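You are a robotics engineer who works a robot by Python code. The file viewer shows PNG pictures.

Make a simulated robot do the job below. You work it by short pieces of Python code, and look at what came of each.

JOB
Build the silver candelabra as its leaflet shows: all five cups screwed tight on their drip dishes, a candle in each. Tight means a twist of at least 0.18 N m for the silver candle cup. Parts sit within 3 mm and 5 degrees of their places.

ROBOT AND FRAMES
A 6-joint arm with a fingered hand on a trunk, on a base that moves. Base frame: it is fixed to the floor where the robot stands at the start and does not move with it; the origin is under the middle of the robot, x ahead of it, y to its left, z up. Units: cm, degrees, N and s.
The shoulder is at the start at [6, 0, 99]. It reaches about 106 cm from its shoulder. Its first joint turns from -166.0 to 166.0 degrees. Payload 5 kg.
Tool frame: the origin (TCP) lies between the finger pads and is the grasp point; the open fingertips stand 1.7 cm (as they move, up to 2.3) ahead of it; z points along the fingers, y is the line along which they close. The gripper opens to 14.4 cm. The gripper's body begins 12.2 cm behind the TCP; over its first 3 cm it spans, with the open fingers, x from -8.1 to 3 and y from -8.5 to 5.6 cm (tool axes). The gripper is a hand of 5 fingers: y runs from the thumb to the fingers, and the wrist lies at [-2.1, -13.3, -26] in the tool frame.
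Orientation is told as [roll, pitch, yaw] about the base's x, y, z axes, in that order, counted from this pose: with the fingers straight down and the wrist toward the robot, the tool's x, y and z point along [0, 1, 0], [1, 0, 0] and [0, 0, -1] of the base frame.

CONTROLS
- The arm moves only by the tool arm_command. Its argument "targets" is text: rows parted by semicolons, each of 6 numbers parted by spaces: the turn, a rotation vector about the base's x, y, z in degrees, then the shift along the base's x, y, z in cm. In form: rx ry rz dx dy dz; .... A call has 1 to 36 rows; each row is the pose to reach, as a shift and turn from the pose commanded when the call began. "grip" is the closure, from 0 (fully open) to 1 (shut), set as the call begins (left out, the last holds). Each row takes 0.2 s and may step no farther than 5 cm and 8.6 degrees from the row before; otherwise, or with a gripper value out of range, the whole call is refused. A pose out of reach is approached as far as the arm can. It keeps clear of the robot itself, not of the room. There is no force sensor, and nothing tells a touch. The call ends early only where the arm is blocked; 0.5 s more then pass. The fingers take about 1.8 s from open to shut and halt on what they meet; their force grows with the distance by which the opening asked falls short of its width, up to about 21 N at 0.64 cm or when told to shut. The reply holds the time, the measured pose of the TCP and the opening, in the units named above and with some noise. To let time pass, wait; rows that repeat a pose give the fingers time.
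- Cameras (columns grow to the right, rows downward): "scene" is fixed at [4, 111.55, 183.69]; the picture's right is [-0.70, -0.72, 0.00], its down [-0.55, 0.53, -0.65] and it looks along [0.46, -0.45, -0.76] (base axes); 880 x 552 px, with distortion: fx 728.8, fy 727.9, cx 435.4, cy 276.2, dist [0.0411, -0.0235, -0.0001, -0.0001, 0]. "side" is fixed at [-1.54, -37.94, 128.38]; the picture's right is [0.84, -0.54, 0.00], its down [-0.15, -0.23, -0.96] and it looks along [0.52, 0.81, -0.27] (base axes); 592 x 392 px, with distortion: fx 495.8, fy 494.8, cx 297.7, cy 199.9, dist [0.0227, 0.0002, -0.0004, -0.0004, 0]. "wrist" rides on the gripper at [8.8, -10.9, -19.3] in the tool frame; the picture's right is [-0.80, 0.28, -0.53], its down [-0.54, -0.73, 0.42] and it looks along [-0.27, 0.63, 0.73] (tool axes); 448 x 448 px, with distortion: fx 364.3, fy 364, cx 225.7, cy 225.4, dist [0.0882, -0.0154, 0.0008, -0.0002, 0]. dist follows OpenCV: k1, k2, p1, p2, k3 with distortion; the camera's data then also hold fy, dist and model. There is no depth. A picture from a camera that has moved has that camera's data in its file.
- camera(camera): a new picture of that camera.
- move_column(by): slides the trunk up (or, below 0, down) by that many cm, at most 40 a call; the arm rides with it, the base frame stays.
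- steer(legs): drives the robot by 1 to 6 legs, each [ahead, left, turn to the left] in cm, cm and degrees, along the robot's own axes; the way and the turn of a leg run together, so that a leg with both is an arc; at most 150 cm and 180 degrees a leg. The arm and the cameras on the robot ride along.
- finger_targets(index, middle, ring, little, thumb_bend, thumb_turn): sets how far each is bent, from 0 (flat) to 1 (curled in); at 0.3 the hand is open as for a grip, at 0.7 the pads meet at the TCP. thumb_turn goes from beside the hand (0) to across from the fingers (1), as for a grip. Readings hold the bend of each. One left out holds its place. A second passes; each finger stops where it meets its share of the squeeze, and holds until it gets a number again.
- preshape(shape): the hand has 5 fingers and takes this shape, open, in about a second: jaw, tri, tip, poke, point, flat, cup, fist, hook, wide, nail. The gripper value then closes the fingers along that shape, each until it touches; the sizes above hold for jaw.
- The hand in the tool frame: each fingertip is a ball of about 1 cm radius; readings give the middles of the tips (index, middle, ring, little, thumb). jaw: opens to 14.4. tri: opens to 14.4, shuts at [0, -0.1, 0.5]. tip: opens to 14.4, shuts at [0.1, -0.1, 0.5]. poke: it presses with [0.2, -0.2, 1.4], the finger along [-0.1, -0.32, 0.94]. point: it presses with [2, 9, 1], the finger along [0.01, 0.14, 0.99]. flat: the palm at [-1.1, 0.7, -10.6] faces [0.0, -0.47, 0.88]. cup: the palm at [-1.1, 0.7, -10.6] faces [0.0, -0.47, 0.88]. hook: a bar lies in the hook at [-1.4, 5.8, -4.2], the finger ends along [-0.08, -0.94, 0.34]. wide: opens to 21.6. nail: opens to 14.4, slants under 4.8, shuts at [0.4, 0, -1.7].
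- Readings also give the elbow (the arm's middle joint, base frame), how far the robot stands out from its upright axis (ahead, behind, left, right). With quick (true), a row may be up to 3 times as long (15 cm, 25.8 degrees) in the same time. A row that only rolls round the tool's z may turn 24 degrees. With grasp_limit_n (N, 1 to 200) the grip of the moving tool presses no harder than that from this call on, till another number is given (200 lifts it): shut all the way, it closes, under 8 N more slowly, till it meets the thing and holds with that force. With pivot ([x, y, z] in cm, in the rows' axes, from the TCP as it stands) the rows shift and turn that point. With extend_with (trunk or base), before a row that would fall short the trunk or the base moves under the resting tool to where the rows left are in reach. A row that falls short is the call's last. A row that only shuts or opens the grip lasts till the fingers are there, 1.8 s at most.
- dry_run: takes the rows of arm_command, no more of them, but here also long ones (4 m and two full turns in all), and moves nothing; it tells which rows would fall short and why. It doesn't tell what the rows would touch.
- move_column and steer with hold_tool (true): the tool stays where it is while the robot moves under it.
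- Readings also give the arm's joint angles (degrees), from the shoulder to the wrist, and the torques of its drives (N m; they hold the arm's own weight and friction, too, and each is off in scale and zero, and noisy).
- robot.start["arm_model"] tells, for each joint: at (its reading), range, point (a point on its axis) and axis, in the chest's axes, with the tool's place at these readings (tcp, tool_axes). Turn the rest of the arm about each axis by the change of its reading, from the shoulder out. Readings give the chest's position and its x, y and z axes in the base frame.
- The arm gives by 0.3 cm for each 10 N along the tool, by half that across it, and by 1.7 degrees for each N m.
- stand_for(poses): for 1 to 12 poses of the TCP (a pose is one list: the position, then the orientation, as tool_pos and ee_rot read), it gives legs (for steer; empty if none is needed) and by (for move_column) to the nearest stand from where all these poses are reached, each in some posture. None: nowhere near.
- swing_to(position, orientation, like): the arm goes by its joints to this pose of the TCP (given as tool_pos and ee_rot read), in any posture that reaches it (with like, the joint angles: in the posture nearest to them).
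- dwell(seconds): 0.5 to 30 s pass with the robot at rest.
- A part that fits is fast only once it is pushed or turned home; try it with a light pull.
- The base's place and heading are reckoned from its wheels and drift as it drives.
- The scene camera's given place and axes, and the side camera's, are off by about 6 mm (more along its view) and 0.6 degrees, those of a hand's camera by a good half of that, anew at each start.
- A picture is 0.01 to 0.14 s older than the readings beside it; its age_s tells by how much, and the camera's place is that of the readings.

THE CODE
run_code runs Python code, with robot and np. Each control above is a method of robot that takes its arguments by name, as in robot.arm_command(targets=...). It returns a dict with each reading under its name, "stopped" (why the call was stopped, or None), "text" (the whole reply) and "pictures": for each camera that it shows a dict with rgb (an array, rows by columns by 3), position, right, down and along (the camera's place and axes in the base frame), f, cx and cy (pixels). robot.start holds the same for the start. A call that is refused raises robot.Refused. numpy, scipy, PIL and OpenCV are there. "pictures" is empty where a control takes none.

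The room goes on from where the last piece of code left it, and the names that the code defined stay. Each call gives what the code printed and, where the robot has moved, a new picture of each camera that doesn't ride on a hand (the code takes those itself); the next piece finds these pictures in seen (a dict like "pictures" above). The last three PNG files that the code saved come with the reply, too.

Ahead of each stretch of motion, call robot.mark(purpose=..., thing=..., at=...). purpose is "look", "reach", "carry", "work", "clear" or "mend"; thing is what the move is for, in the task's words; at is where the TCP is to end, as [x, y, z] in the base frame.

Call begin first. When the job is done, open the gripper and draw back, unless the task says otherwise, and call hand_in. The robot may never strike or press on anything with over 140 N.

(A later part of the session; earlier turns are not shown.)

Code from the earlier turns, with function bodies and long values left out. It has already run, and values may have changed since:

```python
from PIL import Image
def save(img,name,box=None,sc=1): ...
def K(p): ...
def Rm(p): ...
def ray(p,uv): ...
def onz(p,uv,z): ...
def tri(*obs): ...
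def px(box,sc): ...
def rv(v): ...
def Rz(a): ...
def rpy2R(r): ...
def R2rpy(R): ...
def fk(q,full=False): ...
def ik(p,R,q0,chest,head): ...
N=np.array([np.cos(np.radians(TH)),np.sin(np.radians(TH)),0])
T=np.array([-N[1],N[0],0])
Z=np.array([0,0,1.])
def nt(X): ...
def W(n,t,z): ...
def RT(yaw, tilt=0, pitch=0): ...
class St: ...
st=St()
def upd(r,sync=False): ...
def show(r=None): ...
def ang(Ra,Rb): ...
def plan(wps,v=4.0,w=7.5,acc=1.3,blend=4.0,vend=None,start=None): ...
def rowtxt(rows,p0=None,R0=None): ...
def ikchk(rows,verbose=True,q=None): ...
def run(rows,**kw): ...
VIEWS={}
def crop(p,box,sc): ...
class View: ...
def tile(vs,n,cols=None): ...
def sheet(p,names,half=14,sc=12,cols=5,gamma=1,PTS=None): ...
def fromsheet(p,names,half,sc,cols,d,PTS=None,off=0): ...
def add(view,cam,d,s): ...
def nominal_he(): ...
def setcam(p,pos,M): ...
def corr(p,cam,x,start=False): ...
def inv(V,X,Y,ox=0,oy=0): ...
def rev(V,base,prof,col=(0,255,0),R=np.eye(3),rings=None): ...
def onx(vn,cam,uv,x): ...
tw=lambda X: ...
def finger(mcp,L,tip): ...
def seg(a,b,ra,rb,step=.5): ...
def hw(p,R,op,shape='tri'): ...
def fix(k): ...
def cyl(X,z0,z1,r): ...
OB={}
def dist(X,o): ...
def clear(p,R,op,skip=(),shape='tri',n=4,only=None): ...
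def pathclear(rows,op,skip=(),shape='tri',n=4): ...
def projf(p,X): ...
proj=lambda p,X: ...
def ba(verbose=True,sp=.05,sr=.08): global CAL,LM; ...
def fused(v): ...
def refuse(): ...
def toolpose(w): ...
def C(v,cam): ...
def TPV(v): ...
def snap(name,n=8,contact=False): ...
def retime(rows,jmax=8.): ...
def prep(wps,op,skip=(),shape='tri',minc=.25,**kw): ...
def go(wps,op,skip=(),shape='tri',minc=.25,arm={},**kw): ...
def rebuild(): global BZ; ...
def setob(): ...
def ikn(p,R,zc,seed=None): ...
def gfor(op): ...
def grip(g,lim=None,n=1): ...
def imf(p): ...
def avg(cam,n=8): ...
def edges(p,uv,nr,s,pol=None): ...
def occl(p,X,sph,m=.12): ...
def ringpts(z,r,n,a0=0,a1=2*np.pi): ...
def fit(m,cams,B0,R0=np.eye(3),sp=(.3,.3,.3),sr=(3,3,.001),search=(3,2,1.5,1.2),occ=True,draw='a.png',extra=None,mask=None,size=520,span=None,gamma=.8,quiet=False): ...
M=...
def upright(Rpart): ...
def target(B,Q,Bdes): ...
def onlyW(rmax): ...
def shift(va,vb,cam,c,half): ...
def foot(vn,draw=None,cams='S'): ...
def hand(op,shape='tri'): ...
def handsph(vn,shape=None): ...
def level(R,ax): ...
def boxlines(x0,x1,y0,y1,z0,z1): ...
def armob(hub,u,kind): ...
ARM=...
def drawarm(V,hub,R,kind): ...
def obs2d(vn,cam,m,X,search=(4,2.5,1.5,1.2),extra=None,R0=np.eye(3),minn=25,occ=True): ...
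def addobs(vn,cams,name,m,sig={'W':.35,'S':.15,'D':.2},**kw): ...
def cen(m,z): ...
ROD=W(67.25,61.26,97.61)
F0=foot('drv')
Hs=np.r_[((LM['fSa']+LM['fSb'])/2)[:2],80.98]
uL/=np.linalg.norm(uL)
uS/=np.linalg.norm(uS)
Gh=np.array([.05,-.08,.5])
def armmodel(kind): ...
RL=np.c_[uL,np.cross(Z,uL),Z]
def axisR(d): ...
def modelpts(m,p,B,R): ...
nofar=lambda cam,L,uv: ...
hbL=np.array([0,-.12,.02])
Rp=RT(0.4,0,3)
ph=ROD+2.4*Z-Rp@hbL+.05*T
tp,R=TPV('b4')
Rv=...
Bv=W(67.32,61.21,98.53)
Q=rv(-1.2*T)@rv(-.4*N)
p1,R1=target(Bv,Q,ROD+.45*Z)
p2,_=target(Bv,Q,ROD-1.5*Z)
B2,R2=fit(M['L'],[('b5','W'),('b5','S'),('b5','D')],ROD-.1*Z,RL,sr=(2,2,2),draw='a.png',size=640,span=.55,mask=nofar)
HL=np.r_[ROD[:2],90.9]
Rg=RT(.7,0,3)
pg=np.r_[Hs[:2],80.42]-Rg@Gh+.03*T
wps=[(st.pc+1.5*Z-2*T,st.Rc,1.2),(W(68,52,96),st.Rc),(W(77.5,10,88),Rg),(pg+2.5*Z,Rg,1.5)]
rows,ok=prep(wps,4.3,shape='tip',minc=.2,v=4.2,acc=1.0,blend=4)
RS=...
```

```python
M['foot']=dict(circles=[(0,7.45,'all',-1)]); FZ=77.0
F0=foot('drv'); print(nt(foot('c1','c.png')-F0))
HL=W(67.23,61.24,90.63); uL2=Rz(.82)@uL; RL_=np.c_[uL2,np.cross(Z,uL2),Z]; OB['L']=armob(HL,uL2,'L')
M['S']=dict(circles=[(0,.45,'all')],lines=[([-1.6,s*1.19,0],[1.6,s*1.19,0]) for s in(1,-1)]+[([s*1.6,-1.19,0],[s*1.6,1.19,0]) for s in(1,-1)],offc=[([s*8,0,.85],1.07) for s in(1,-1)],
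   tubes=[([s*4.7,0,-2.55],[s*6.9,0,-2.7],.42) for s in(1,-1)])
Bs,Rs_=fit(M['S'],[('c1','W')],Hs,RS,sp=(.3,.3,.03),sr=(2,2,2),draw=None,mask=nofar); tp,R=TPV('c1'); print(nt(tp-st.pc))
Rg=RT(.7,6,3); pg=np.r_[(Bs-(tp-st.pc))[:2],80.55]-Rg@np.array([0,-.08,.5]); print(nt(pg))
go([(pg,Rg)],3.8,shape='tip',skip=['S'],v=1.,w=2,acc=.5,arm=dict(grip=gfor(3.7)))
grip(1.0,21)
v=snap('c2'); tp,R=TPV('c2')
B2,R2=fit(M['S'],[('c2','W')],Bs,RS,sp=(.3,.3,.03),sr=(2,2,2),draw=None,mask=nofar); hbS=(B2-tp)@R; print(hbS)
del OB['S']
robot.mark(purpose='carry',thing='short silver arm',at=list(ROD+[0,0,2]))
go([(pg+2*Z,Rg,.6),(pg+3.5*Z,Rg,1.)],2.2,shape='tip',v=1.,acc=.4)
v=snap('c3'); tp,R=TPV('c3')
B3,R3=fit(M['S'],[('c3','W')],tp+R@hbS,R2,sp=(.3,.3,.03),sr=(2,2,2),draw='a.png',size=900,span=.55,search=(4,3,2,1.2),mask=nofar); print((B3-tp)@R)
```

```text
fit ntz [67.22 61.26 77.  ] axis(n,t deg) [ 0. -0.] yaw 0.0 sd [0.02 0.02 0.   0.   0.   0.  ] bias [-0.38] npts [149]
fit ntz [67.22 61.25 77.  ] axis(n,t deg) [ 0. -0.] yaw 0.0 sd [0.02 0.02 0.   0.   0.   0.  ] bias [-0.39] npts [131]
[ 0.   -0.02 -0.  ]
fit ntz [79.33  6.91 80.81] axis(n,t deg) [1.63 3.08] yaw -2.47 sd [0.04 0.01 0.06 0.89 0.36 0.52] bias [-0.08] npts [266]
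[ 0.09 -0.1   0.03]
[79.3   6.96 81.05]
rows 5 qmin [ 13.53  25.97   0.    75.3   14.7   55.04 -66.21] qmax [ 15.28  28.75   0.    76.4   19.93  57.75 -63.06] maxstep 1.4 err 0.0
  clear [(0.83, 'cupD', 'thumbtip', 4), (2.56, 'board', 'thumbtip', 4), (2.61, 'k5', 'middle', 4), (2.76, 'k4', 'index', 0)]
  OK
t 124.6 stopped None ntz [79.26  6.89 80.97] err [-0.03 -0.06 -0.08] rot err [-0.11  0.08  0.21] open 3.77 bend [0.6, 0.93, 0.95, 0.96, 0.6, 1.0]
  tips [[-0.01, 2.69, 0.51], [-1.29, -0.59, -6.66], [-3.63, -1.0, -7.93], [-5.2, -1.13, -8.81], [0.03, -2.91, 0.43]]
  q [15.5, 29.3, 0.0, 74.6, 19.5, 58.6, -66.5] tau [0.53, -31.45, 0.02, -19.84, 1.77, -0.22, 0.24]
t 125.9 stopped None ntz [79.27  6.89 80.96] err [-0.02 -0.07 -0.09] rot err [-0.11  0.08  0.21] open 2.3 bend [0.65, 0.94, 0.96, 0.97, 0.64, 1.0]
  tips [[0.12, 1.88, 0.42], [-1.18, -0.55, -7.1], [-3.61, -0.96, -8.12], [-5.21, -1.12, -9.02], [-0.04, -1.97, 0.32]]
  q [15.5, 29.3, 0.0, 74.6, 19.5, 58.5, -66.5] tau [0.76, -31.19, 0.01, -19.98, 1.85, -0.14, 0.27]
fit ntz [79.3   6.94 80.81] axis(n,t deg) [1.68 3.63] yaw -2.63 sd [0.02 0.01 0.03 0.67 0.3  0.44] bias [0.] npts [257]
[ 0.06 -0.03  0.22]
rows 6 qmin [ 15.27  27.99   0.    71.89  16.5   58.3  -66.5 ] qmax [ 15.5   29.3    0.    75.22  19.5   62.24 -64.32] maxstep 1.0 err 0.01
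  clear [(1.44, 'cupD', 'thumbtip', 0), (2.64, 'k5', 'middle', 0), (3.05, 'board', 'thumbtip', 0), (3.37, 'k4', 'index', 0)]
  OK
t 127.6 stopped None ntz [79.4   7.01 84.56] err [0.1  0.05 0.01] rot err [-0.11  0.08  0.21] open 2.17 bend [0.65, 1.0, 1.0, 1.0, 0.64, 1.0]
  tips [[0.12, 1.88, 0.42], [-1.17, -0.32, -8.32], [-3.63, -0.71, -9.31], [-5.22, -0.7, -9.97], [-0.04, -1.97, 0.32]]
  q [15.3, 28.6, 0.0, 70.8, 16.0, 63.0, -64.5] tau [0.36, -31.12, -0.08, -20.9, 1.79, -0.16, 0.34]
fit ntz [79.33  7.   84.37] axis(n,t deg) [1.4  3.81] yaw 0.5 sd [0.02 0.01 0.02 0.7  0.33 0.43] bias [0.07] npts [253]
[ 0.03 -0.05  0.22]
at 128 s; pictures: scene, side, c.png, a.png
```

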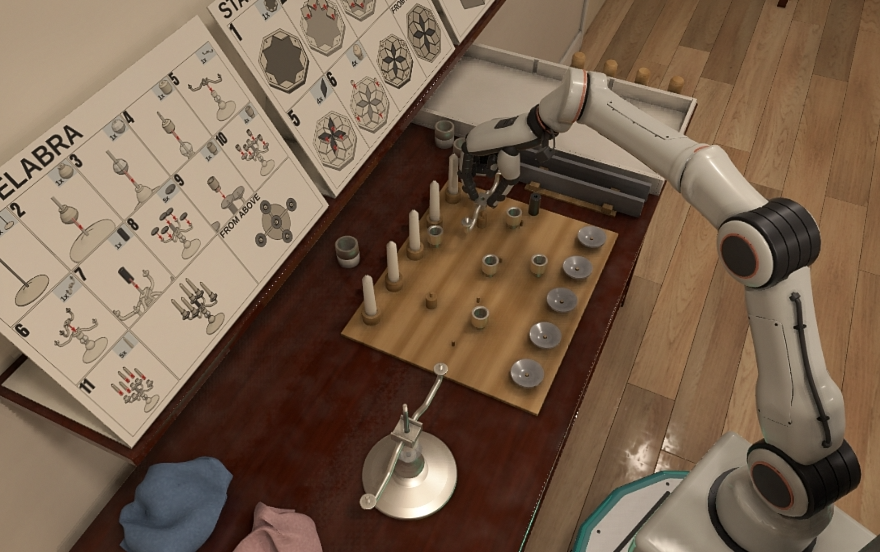

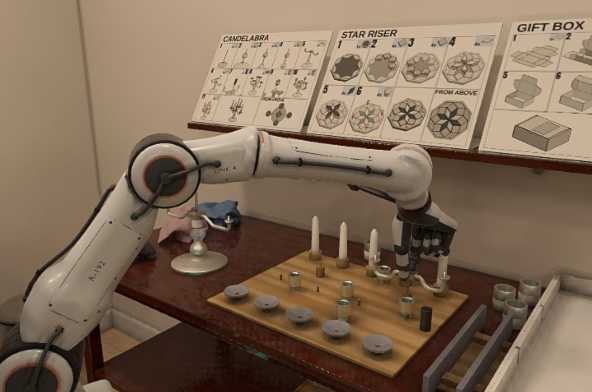

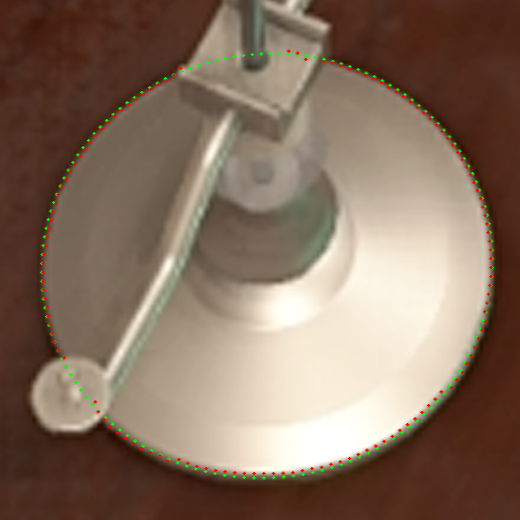

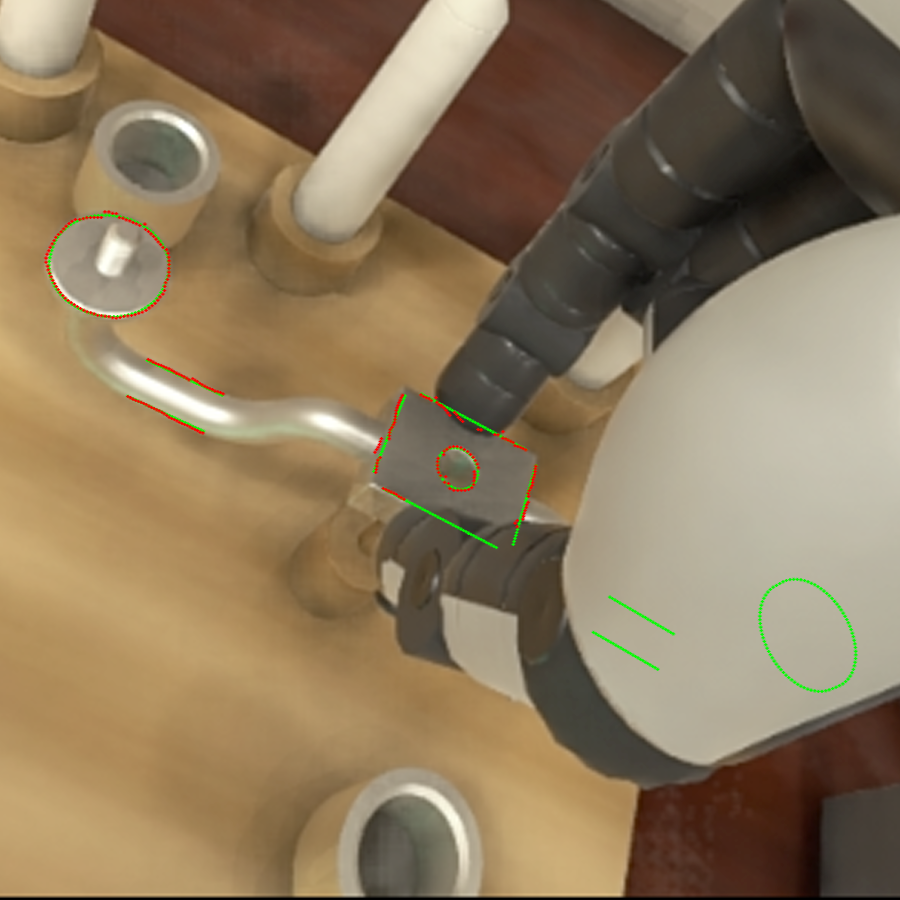

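```python
import inspect
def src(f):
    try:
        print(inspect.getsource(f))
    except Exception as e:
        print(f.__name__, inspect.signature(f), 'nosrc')
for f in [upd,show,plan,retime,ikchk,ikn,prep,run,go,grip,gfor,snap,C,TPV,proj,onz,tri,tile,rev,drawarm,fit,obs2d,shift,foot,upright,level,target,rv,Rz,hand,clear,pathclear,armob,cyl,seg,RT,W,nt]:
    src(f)
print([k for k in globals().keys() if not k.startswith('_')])
show()
```

```text
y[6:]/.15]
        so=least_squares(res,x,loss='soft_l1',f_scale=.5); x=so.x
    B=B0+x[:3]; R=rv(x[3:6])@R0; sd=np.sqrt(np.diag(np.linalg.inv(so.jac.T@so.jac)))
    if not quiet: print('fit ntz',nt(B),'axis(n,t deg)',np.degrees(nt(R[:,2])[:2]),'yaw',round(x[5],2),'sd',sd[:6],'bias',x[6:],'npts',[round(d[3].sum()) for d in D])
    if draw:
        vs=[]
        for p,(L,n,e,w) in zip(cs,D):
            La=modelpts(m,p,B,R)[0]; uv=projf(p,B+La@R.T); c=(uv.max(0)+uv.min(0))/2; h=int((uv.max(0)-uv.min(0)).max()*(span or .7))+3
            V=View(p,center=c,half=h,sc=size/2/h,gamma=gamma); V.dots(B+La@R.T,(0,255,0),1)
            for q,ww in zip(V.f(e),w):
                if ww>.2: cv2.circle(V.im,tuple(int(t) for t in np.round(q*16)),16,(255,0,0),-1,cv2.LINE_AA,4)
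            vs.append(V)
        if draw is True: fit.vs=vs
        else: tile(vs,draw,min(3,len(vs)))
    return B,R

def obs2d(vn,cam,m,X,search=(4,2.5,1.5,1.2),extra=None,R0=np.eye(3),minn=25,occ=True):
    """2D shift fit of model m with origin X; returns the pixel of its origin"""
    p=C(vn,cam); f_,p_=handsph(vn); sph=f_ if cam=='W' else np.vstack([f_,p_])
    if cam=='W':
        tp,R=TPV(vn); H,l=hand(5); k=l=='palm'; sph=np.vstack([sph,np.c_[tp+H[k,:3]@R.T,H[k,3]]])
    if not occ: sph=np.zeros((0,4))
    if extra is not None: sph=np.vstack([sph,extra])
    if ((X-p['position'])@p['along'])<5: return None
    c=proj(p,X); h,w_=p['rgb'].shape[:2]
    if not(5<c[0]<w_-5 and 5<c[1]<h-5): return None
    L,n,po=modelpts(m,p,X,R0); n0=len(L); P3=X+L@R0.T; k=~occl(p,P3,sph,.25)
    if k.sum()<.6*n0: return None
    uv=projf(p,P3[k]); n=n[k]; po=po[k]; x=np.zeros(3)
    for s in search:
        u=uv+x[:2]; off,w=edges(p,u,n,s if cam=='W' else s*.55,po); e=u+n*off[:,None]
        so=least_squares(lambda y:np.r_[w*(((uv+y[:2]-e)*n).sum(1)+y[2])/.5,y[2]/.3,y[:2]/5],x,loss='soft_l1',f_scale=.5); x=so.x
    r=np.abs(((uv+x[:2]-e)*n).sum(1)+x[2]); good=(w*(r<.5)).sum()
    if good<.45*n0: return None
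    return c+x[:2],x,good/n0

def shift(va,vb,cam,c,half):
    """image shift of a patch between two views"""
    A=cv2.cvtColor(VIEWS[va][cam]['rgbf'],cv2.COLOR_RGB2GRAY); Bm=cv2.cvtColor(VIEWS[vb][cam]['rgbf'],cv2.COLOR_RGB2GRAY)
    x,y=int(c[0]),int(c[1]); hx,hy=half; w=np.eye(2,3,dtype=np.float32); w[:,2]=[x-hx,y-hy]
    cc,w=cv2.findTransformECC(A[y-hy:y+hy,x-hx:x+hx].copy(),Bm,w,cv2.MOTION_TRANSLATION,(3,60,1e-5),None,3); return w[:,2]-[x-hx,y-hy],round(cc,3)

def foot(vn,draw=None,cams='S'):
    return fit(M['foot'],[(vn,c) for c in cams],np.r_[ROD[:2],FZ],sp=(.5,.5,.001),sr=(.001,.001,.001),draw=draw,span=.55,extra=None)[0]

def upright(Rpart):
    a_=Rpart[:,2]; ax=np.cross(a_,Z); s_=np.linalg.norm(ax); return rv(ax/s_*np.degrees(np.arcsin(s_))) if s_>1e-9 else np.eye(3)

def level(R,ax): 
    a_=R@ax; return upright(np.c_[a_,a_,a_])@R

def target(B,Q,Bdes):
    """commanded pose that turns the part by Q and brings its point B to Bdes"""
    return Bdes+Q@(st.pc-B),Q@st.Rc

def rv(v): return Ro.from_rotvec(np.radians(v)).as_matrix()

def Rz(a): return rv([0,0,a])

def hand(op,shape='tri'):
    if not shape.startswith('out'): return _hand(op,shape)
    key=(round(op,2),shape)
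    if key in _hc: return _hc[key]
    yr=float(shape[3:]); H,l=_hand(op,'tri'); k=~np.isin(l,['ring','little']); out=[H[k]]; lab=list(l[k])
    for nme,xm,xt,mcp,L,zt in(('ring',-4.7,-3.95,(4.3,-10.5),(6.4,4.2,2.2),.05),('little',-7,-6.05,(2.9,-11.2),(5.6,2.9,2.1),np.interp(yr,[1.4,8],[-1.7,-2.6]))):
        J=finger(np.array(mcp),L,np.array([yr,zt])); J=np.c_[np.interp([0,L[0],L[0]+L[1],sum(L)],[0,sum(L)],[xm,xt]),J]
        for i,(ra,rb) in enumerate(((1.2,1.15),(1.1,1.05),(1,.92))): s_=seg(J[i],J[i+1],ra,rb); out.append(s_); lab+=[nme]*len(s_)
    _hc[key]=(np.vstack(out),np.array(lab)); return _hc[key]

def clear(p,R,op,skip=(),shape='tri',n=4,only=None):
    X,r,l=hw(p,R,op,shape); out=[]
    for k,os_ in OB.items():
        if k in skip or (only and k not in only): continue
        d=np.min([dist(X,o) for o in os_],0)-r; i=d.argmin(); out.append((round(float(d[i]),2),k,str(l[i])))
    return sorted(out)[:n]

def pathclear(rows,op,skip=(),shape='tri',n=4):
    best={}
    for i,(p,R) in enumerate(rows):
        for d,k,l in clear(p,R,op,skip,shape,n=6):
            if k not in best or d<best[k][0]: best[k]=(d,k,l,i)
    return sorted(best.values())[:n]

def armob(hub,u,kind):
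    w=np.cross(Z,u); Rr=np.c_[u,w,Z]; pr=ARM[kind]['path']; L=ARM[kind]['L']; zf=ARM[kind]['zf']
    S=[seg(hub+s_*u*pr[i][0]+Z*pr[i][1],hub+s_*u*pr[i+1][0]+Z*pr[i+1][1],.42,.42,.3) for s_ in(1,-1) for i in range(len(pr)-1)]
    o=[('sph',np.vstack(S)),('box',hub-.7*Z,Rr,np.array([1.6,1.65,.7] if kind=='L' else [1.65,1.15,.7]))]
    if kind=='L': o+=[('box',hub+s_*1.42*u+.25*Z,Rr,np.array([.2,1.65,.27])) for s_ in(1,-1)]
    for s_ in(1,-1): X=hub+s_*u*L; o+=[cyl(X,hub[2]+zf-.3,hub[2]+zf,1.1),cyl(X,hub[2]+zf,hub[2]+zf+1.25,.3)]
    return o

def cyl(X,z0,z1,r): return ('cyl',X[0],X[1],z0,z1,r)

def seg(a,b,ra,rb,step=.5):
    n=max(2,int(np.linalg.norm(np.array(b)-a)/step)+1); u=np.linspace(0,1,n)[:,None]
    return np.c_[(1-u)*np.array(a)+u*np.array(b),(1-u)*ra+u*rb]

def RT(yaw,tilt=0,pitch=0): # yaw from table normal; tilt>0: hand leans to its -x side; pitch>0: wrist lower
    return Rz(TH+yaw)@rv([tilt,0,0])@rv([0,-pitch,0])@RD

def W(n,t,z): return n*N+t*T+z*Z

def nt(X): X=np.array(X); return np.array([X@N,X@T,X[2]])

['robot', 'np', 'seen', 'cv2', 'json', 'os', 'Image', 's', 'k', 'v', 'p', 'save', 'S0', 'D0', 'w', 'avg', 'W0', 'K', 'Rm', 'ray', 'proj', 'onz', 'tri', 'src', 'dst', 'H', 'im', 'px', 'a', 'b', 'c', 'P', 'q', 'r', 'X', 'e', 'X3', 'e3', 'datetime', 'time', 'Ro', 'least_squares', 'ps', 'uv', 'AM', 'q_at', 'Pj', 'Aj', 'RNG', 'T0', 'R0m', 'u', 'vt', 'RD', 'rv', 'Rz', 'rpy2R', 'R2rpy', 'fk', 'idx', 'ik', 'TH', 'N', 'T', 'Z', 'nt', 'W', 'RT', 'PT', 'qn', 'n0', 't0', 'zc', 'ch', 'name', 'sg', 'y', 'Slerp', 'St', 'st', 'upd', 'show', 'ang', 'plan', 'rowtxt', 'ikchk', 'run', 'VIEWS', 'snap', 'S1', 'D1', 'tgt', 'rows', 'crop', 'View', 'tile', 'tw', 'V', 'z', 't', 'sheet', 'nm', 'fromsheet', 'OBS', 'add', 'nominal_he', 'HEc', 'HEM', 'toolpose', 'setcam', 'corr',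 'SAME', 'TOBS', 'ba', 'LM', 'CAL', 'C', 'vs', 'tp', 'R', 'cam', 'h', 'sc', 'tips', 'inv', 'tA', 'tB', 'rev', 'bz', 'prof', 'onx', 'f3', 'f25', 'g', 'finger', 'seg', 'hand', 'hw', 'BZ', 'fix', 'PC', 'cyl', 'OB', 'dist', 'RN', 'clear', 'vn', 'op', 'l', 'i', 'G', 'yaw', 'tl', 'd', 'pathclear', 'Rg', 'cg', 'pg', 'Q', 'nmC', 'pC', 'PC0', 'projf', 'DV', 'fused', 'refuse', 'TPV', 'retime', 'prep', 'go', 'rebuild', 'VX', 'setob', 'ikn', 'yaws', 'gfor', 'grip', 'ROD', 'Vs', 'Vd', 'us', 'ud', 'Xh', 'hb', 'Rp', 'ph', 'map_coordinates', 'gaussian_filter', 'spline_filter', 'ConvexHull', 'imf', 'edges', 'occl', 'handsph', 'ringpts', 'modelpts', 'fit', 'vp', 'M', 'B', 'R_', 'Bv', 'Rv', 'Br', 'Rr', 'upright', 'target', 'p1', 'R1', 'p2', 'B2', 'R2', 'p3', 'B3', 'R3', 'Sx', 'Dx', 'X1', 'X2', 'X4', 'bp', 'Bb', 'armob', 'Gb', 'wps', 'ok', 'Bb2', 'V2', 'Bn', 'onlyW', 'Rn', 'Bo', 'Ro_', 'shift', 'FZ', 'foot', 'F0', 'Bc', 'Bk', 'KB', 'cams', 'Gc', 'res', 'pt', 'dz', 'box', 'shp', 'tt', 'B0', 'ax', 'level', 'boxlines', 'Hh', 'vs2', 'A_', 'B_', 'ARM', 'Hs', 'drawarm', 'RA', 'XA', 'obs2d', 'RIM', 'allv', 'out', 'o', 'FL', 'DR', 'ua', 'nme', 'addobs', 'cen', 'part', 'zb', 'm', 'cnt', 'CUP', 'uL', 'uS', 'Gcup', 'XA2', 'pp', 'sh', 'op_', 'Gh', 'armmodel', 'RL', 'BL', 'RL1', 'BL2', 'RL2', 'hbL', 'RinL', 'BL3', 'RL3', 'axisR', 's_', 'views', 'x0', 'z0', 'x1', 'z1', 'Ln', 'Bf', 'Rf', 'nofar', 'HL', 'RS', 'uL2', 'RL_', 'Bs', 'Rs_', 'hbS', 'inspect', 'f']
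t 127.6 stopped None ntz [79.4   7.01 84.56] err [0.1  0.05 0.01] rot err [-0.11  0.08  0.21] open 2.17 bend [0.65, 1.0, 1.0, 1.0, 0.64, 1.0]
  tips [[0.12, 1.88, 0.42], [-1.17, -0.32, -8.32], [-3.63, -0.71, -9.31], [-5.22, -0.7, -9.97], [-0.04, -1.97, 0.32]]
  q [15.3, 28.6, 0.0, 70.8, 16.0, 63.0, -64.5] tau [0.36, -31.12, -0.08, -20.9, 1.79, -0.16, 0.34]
at 128 s; pictures: none, as the robot has not moved
```

```python
snap('c4')
Image.fromarray(VIEWS['c4']['S']['rgb']).resize((1760,1104),Image.LANCZOS).save('a.png')
Image.fromarray(VIEWS['c4']['D']['rgb']).resize((1184,784),Image.LANCZOS).save('b.png')
Image.fromarray(VIEWS['c4']['W']['rgb']).resize((896,896),Image.LANCZOS).save('c.png')
print(hbS, nt(HL), np.degrees(np.arctan2(uL2@N,uL2@T)), nt(uL2), nt(RS[:,0]), nt(Rs_[:,0]), nt(Bs))
```

```text
[ 0.06 -0.03  0.22] [67.23 61.24 90.63] -1.2412073643621324 [-0.02  1.    0.  ] [-0.01  1.    0.  ] [ 0.03  1.   -0.05] [79.33  6.91 80.81]
at 128 s; pictures: a.png, b.png, c.png
```

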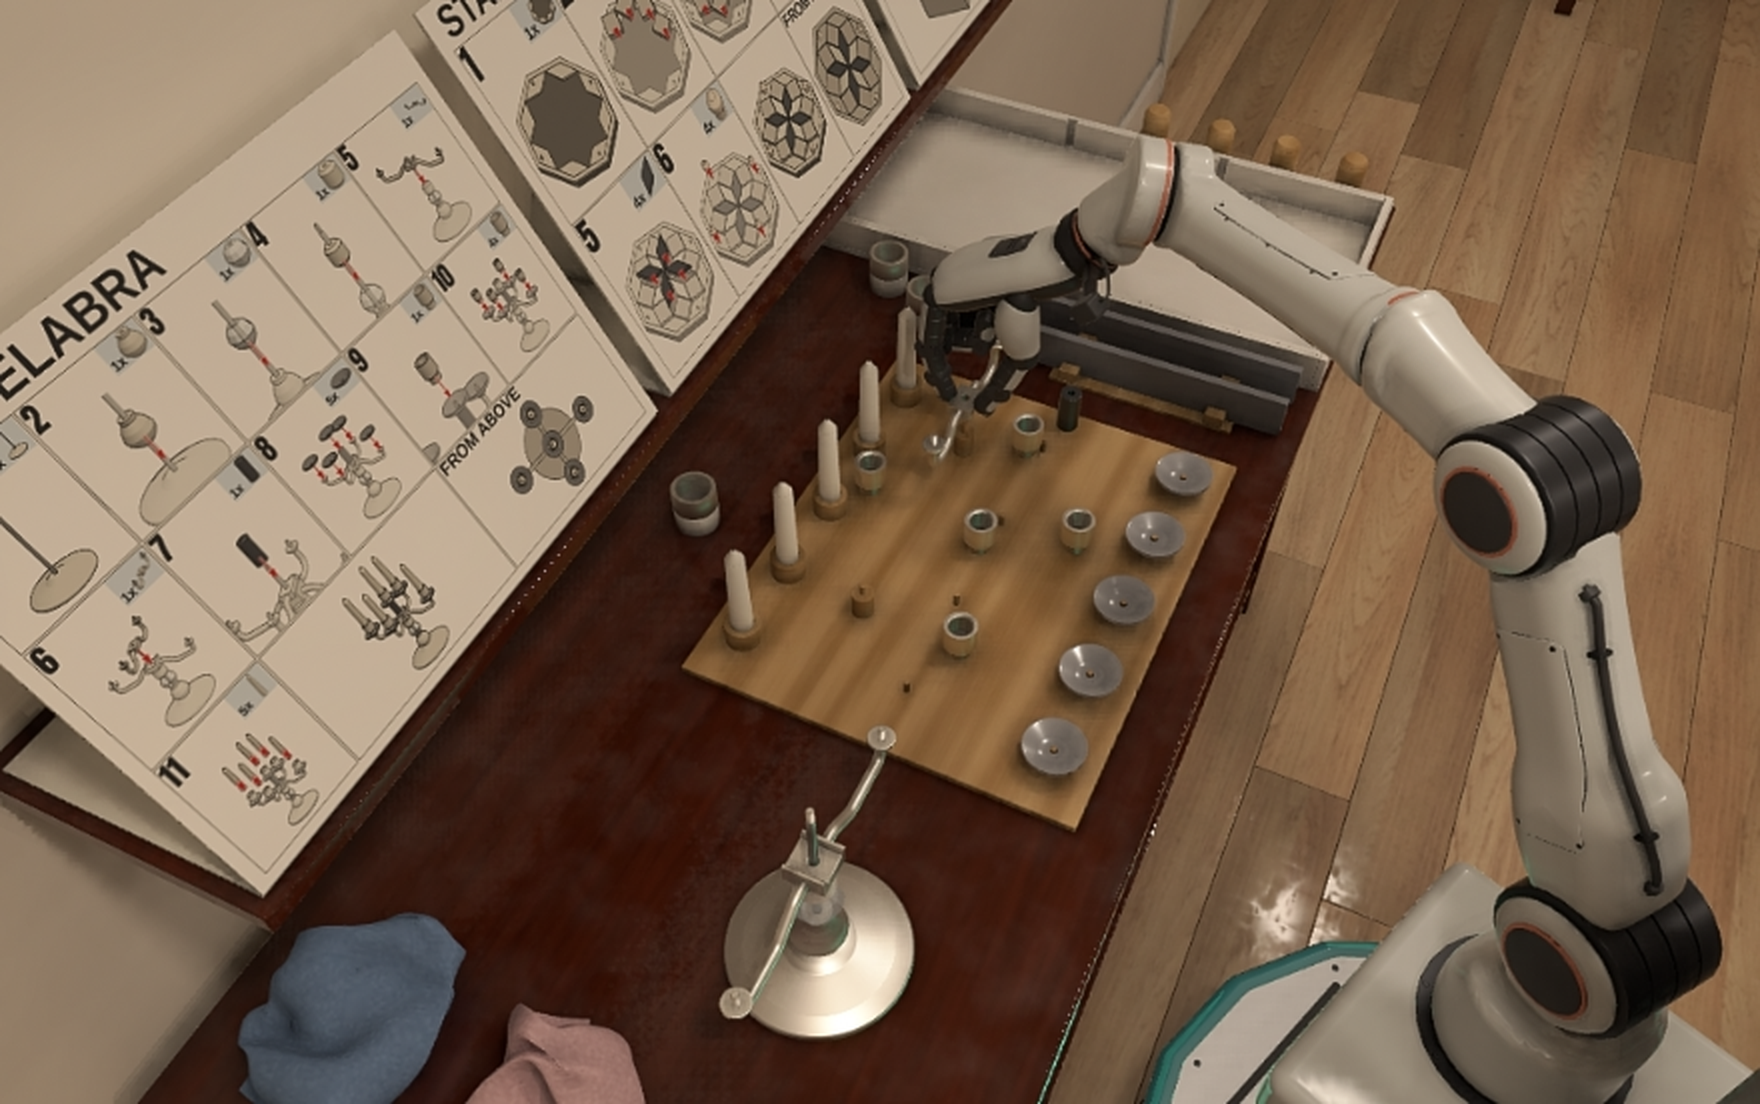

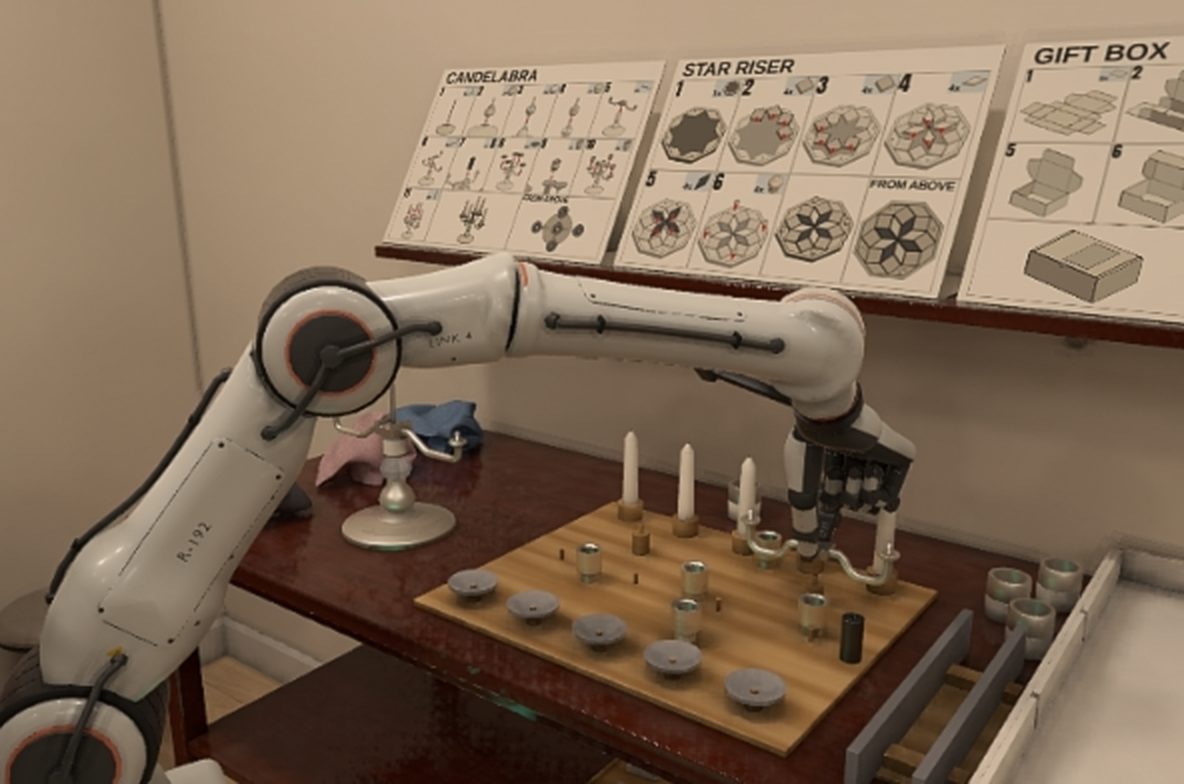

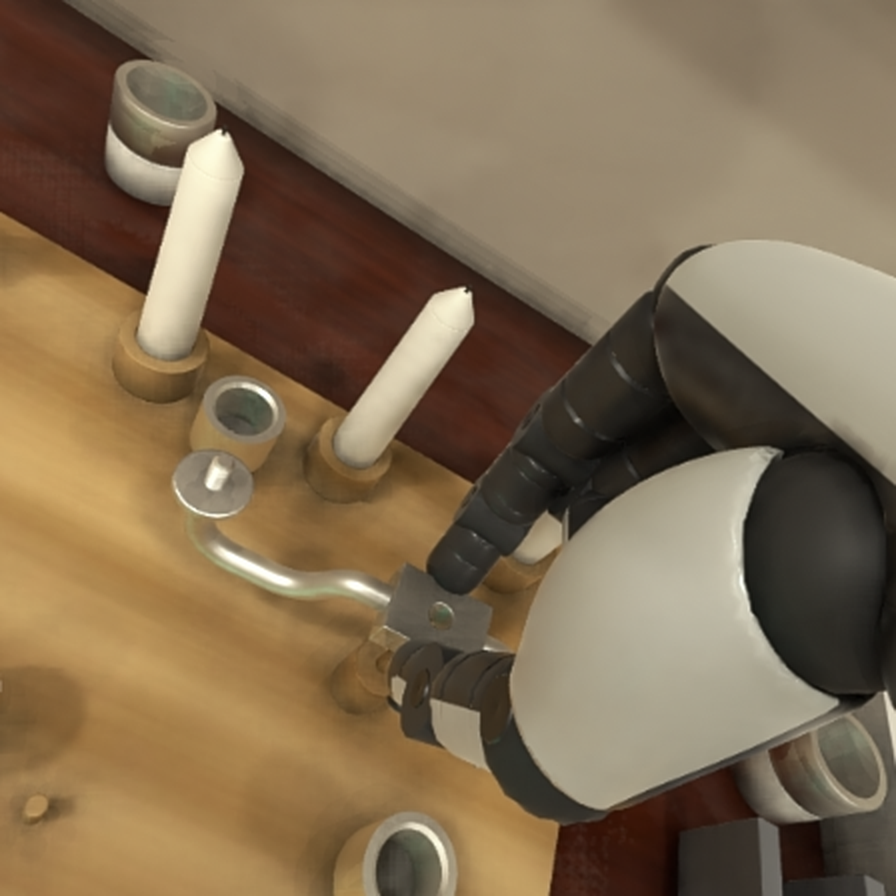

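```python
Rg=st.Rc.copy(); RinS=Rg.T@RS
def heldclear(rows,Xt,skip=(),n=3):
    best={}
    for i,(p,R) in enumerate(rows):
        X=p+Xt[:,:3]@R.T
        for k,os_ in OB.items():
            if k in skip: continue
            d=(np.min([dist(X,o) for o in os_],0)-Xt[:,3]).min()
            if k not in best or d<best[k][0]: best[k]=(round(float(d),2),k,i)
    return sorted(best.values())[:n]
pr=ARM['S']['path']+[(8,2.05)]
Ls=np.vstack([seg(np.array([s_*pr[i][0],0,pr[i][1]]),np.array([s_*pr[i+1][0],0,pr[i+1][1]]),.5,.5) for s_ in(1,-1) for i in range(len(pr)-1)]+[[[8,0,.85,1.1],[-8,0,.85,1.1],[0,0,-.65,.7],[1,0,-.65,.7],[-1,0,-.65,.7]]])
XtS=np.c_[hbS+Ls[:,:3]@RinS.T,Ls[:,3]]
R1=RT(91.25,6,3)
p1=np.r_[ROD[:2],ROD[2]+1.0+1.3]-R1@hbS
wps=[(W(76.5,9,92),RT(5,6,3)),(W(68.5,42,101.2),RT(75,6,3)),(np.r_[p1[:2],101.2]-T*4,R1),(p1,R1,1.5)]
rows,ok=prep(wps,2.2,shape='tip'); print(heldclear(rows,XtS)); print(nt(p1))
```

```text
rows 21 qmin [ -29.22   17.9     0.     52.71   -3.17   63.   -119.46] qmax [ 15.6   28.6    0.    71.69  16.05 125.65 -64.5 ] maxstep 6.1 err 0.01
  clear [(1.65, 'rod', 'indextip', 19), (3.34, 'k5', 'middle', 0), (3.6, 'k4', 'index', 0), (3.92, 'cupD', 'thumbtip', 0)]
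  OK
[(0.95, 'rod', 20), (4.09, 'cupD', 0), (4.97, 'cupE', 0)]
[ 67.33  61.28 100.13]
at 128 s; pictures: none, as the robot has not moved
```

```python
robot.mark(purpose='carry',thing='short silver arm',at=[float(x) for x in p1])
run(rows)
snap('c5')
tp,R=TPV('c5')
B0=tp+R@hbS; R0=R@RinS
print(nt(B0))
B,Rv=fit(M['S'],[('c5','W'),('c5','S'),('c5','D')],B0,R0,sr=(3,3,3),draw='a.png',span=.6)
print('dir',nt(Rv[:,0]))
Image.fromarray(VIEWS['c5']['W']['rgb']).resize((896,896),Image.LANCZOS).save('c.png')
```

```text
t 133.0 stopped None ntz [ 67.33  61.27 100.14] err [ 0.01 -0.02  0.01] rot err [0.11 0.09 0.07] open 2.17 bend [0.65, 1.0, 1.0, 1.0, 0.64, 1.0]
  tips [[0.12, 1.88, 0.42], [-1.17, -0.32, -8.32], [-3.63, -0.71, -9.31], [-5.22, -0.7, -9.97], [-0.04, -1.97, 0.32]]
  q [-28.8, 25.8, 0.0, 53.2, -0.6, 121.2, -114.7] tau [0.6, -27.95, -0.09, -18.32, 2.61, 1.81, 0.31]
[67.28 61.24 99.88]
fit ntz [67.28 61.21 99.81] axis(n,t deg) [0.97 2.06] yaw 0.44 sd [0.01 0.01 0.02 0.28 0.22 0.14] bias [-0.34 -0.57  0.15] npts [279, 112, 82]
dir [-1.   -0.03  0.02]
at 133 s; pictures: scene, side, a.png, c.png
```

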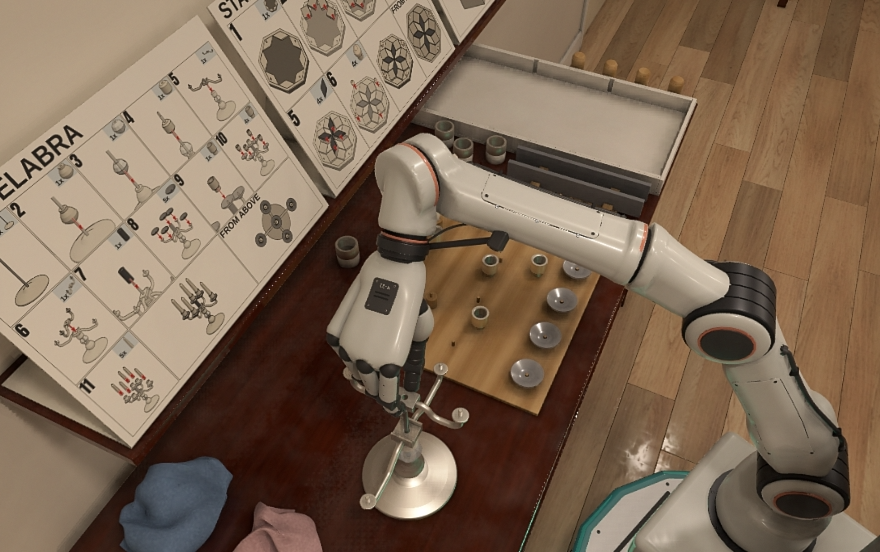

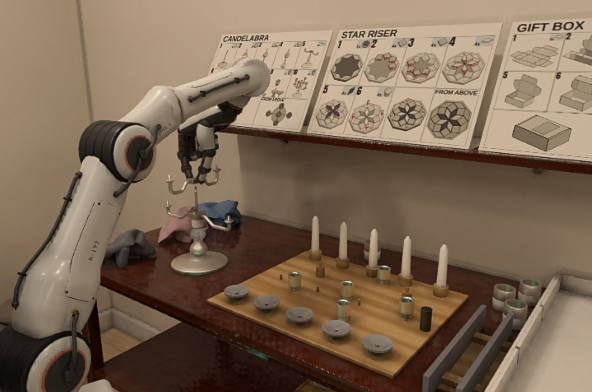

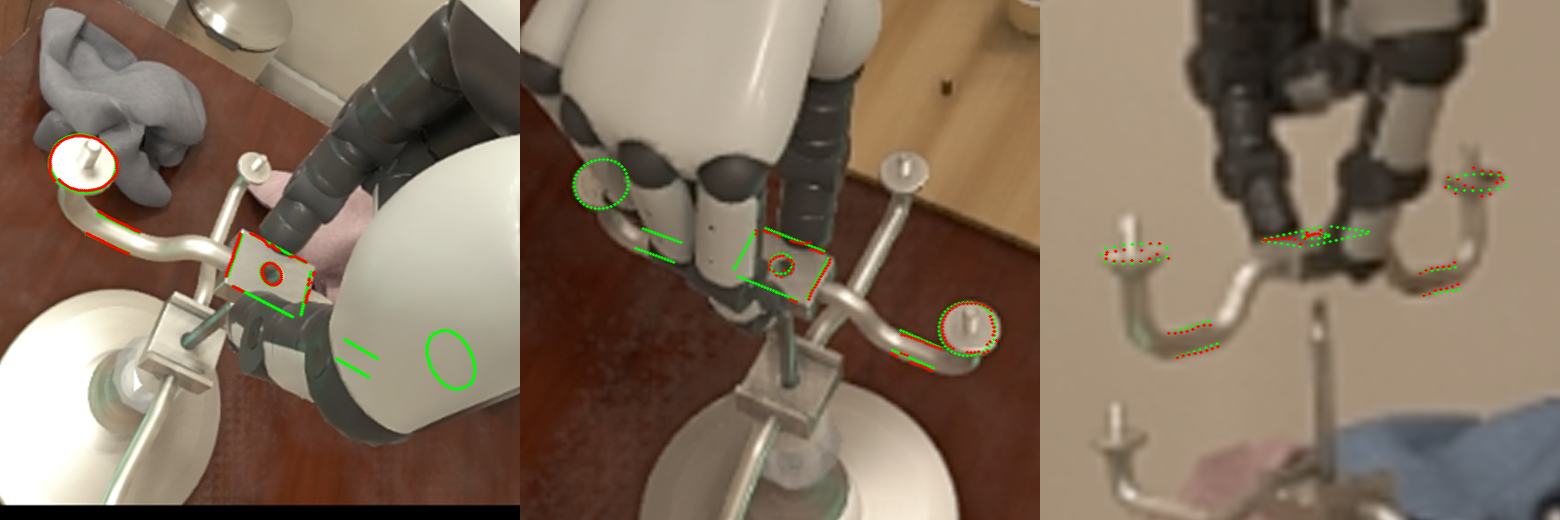

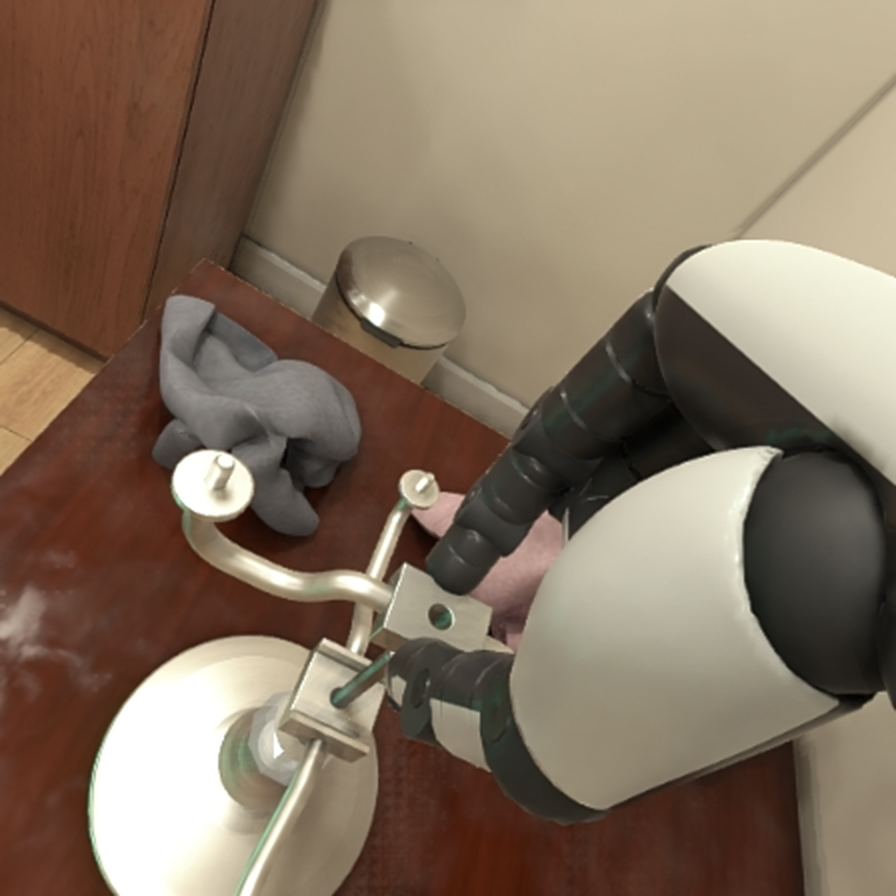

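```python
Bf,Rf=fit(M['S'],[('c5','S'),('c5','D')],B0,R0,sr=(3,3,3),draw=None); print(nt(Rf[:,0]))
Bw,Rw=fit(M['S'],[('c5','W')],B0,R0,sp=(.3,.3,.02),sr=(.5,.5,3),draw=None); print(nt(Rw[:,0]))
print(M['rod'])
BLw,RLw=fit(M['L'],[('c5','W')],HL,RL_,sp=(.3,.3,.02),sr=(.3,.3,3),draw='b.png'); print(nt(RLw[:,0]))
BLw,RLw=fit(M['L'],[('c5','S'),('c5','D')],HL,RL_,sp=(.3,.3,.3),sr=(2,2,3),draw=None); print(nt(RLw[:,0]))
vs=[]
for c,h,sc in(('W',45,7),('S',25,12),('D',25,12)):
    V=View(C('c5',c),center=proj(C('c5',c),ROD-Z*1),half=h,sc=sc,gamma=.8)
    for z in(0,-1.5,-4,-6.98): V.circ(ROD+Z*z,.33)
    V.circ(B,.45,(255,0,0)); V.circ(B-1.3*Rv[:,2],.45,(255,0,0)); vs.append(V)
tile(vs,'a.png')
print(foot('c5')-F0)
```

```text
fit ntz [67.19 61.29 99.74] axis(n,t deg) [ 0.75 -0.53] yaw 1.81 sd [0.02 0.02 0.03 0.52 0.33 0.25] bias [-0.04  0.02] npts [127, 75]
[-1.   -0.05  0.01]
fit ntz [67.29 61.17 99.88] axis(n,t deg) [-2.43  2.31] yaw -1.86 sd [0.01 0.02 0.02 0.42 0.72 0.49] bias [-0.12] npts [283]
[-1.    0.01 -0.04]
{'hulls': [{'prof': [(-18.5, 0.34), (-1.8, 0.34)], 'keep': (-18.2, -2.1)}]}
fit ntz [67.4  61.29 90.65] axis(n,t deg) [-0.4  -1.16] yaw 0.54 sd [0.01 0.04 0.06 0.31 0.25 0.11] bias [-0.] npts [258]
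[-0.03  1.    0.02]
fit ntz [67.22 61.2  90.56] axis(n,t deg) [-0.79  0.31] yaw -0.03 sd [0.02 0.02 0.03 0.24 0.46 0.08] bias [-0.04 -0.02] npts [227, 111]
[-0.02  1.   -0.01]
fit ntz [67.22 61.25 77.  ] axis(n,t deg) [ 0. -0.] yaw 0.0 sd [0.02 0.02 0.   0.   0.   0.  ] bias [-0.4] npts [130]
[ 0.01 -0.01 -0.  ]
at 133 s; pictures: b.png, a.png
```

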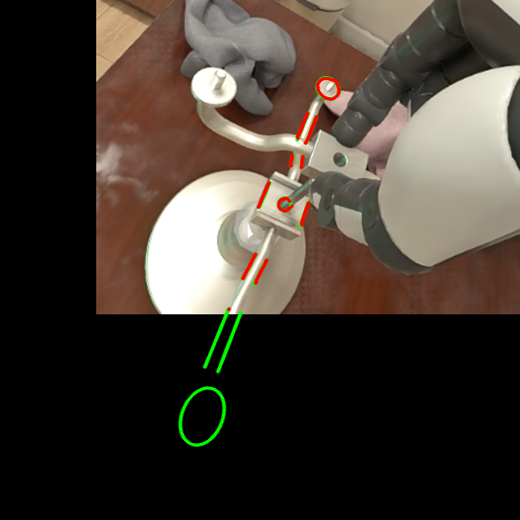

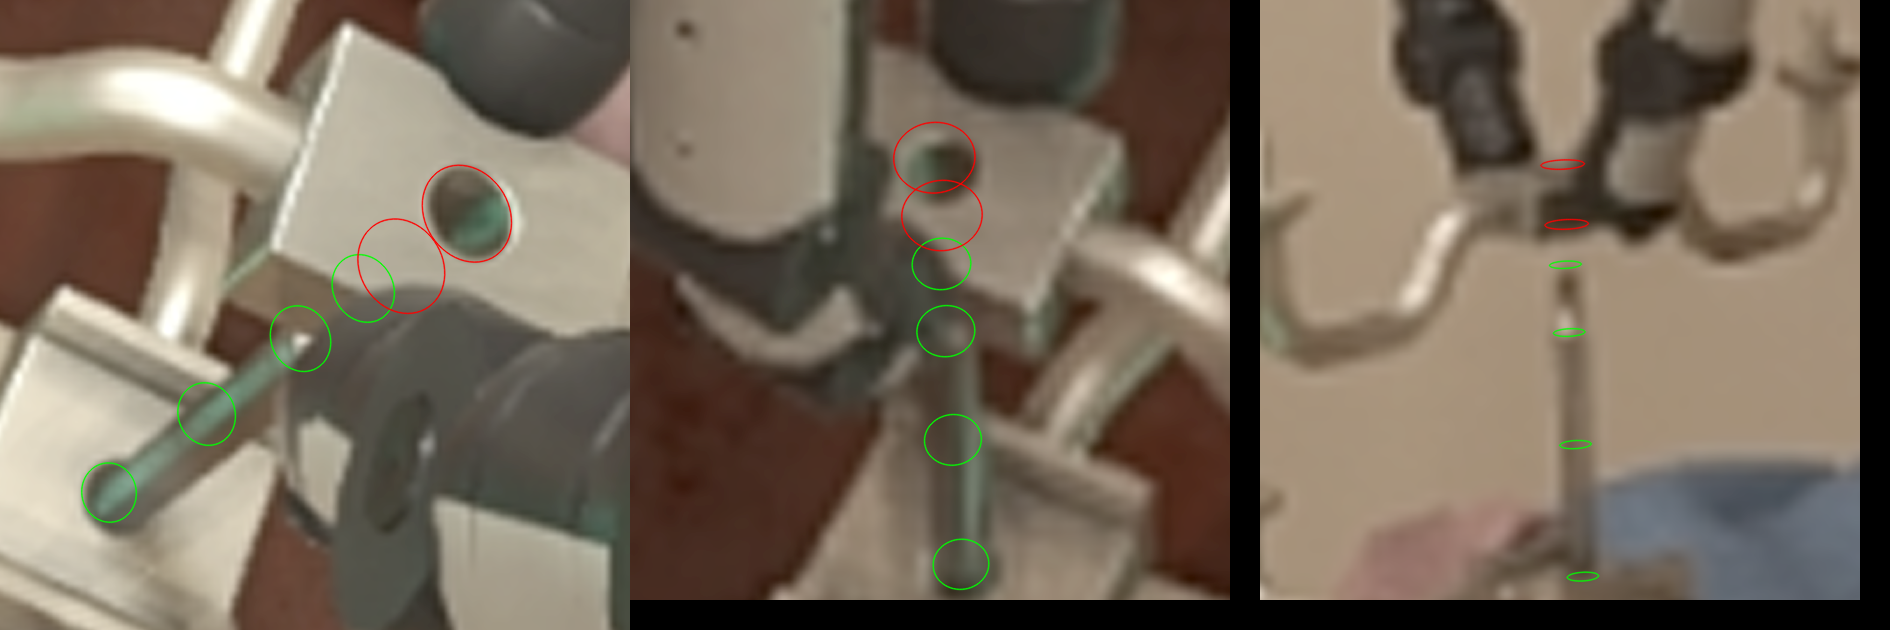

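```python
Bn=W(67.20,61.26,99.78); Rn=rv(T*0.6)@R0; Rn=Rn if (Rn[:,2]@N)>0 else rv(-T*.6)@R0
Q=Rz(-.7)@upright(Rn)
pa,Ra=target(Bn,Q,np.r_[ROD[:2],ROD[2]+1.3+.45]); pb,_=target(Bn,Q,np.r_[ROD[:2],ROD[2]+1.3-1.7])
robot.mark(purpose='carry',thing='short silver arm',at=[float(x) for x in pb])
go([(pa,Ra),(pb,Ra,.35)],2.2,skip=('rod',),shape='tip',blend=.1,v=.5,w=1.5,acc=.5,minc=0)
snap('c6'); tp,R=TPV('c6'); B0=tp+R@hbS; R0=R@RinS; print(nt(B0))
B,Rv=fit(M['S'],[('c6','W'),('c6','S'),('c6','D')],B0,R0,sr=(3,3,3),draw='a.png',span=.6); print(nt(Rv[:,0]))
Bf,Rf=fit(M['S'],[('c6','S'),('c6','D')],B0,R0,sr=(3,3,3),draw=None); print(nt(Rf[:,0]))
```

```text
rows 8 qmin [ -29.22   24.03    0.     53.2    -0.6   114.3  -114.7 ] qmax [ -28.8    25.8     0.     59.48    2.39  121.2  -113.22] maxstep 2.5 err 0.0
  clear [(4.92, 'L', 'thumbtip', 7), (6.67, 'stack', 'thumbtip', 7), (10.85, 'shelf', 'palm', 3), (19.66, 'table', 'thumbtip', 7)]
  OK
t 134.9 stopped None ntz [67.54 61.21 97.47] err [ 0.16 -0.08 -0.09] rot err [-0.11  0.13  0.14] open 2.16 bend [0.65, 1.0, 1.0, 1.0, 0.64, 1.0]
  tips [[0.12, 1.88, 0.42], [-1.17, -0.32, -8.32], [-3.6, -0.61, -9.33], [-5.22, -0.7, -9.97], [0.05, -1.97, 0.31]]
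  q [-28.9, 24.0, 0.0, 59.4, 2.0, 115.1, -114.0] tau [0.3, -27.84, -0.03, -18.54, 2.78, 1.65, 0.34]
[67.39 61.2  97.31]
fit ntz [67.36 61.16 97.26] axis(n,t deg) [0.19 2.06] yaw -1.25 sd [0.01 0.02 0.02 0.31 0.24 0.16] bias [-0.21 -0.35  0.08] npts [282, 116, 80]
[-1.    0.01  0.  ]
fit ntz [67.31 61.25 97.23] axis(n,t deg) [-0.16 -0.4 ] yaw 0.21 sd [0.02 0.02 0.03 0.52 0.32 0.24] bias [-0.   -0.01] npts [123, 84]
[-1.   -0.02 -0.  ]
at 135 s; pictures: scene, side, a.png
```

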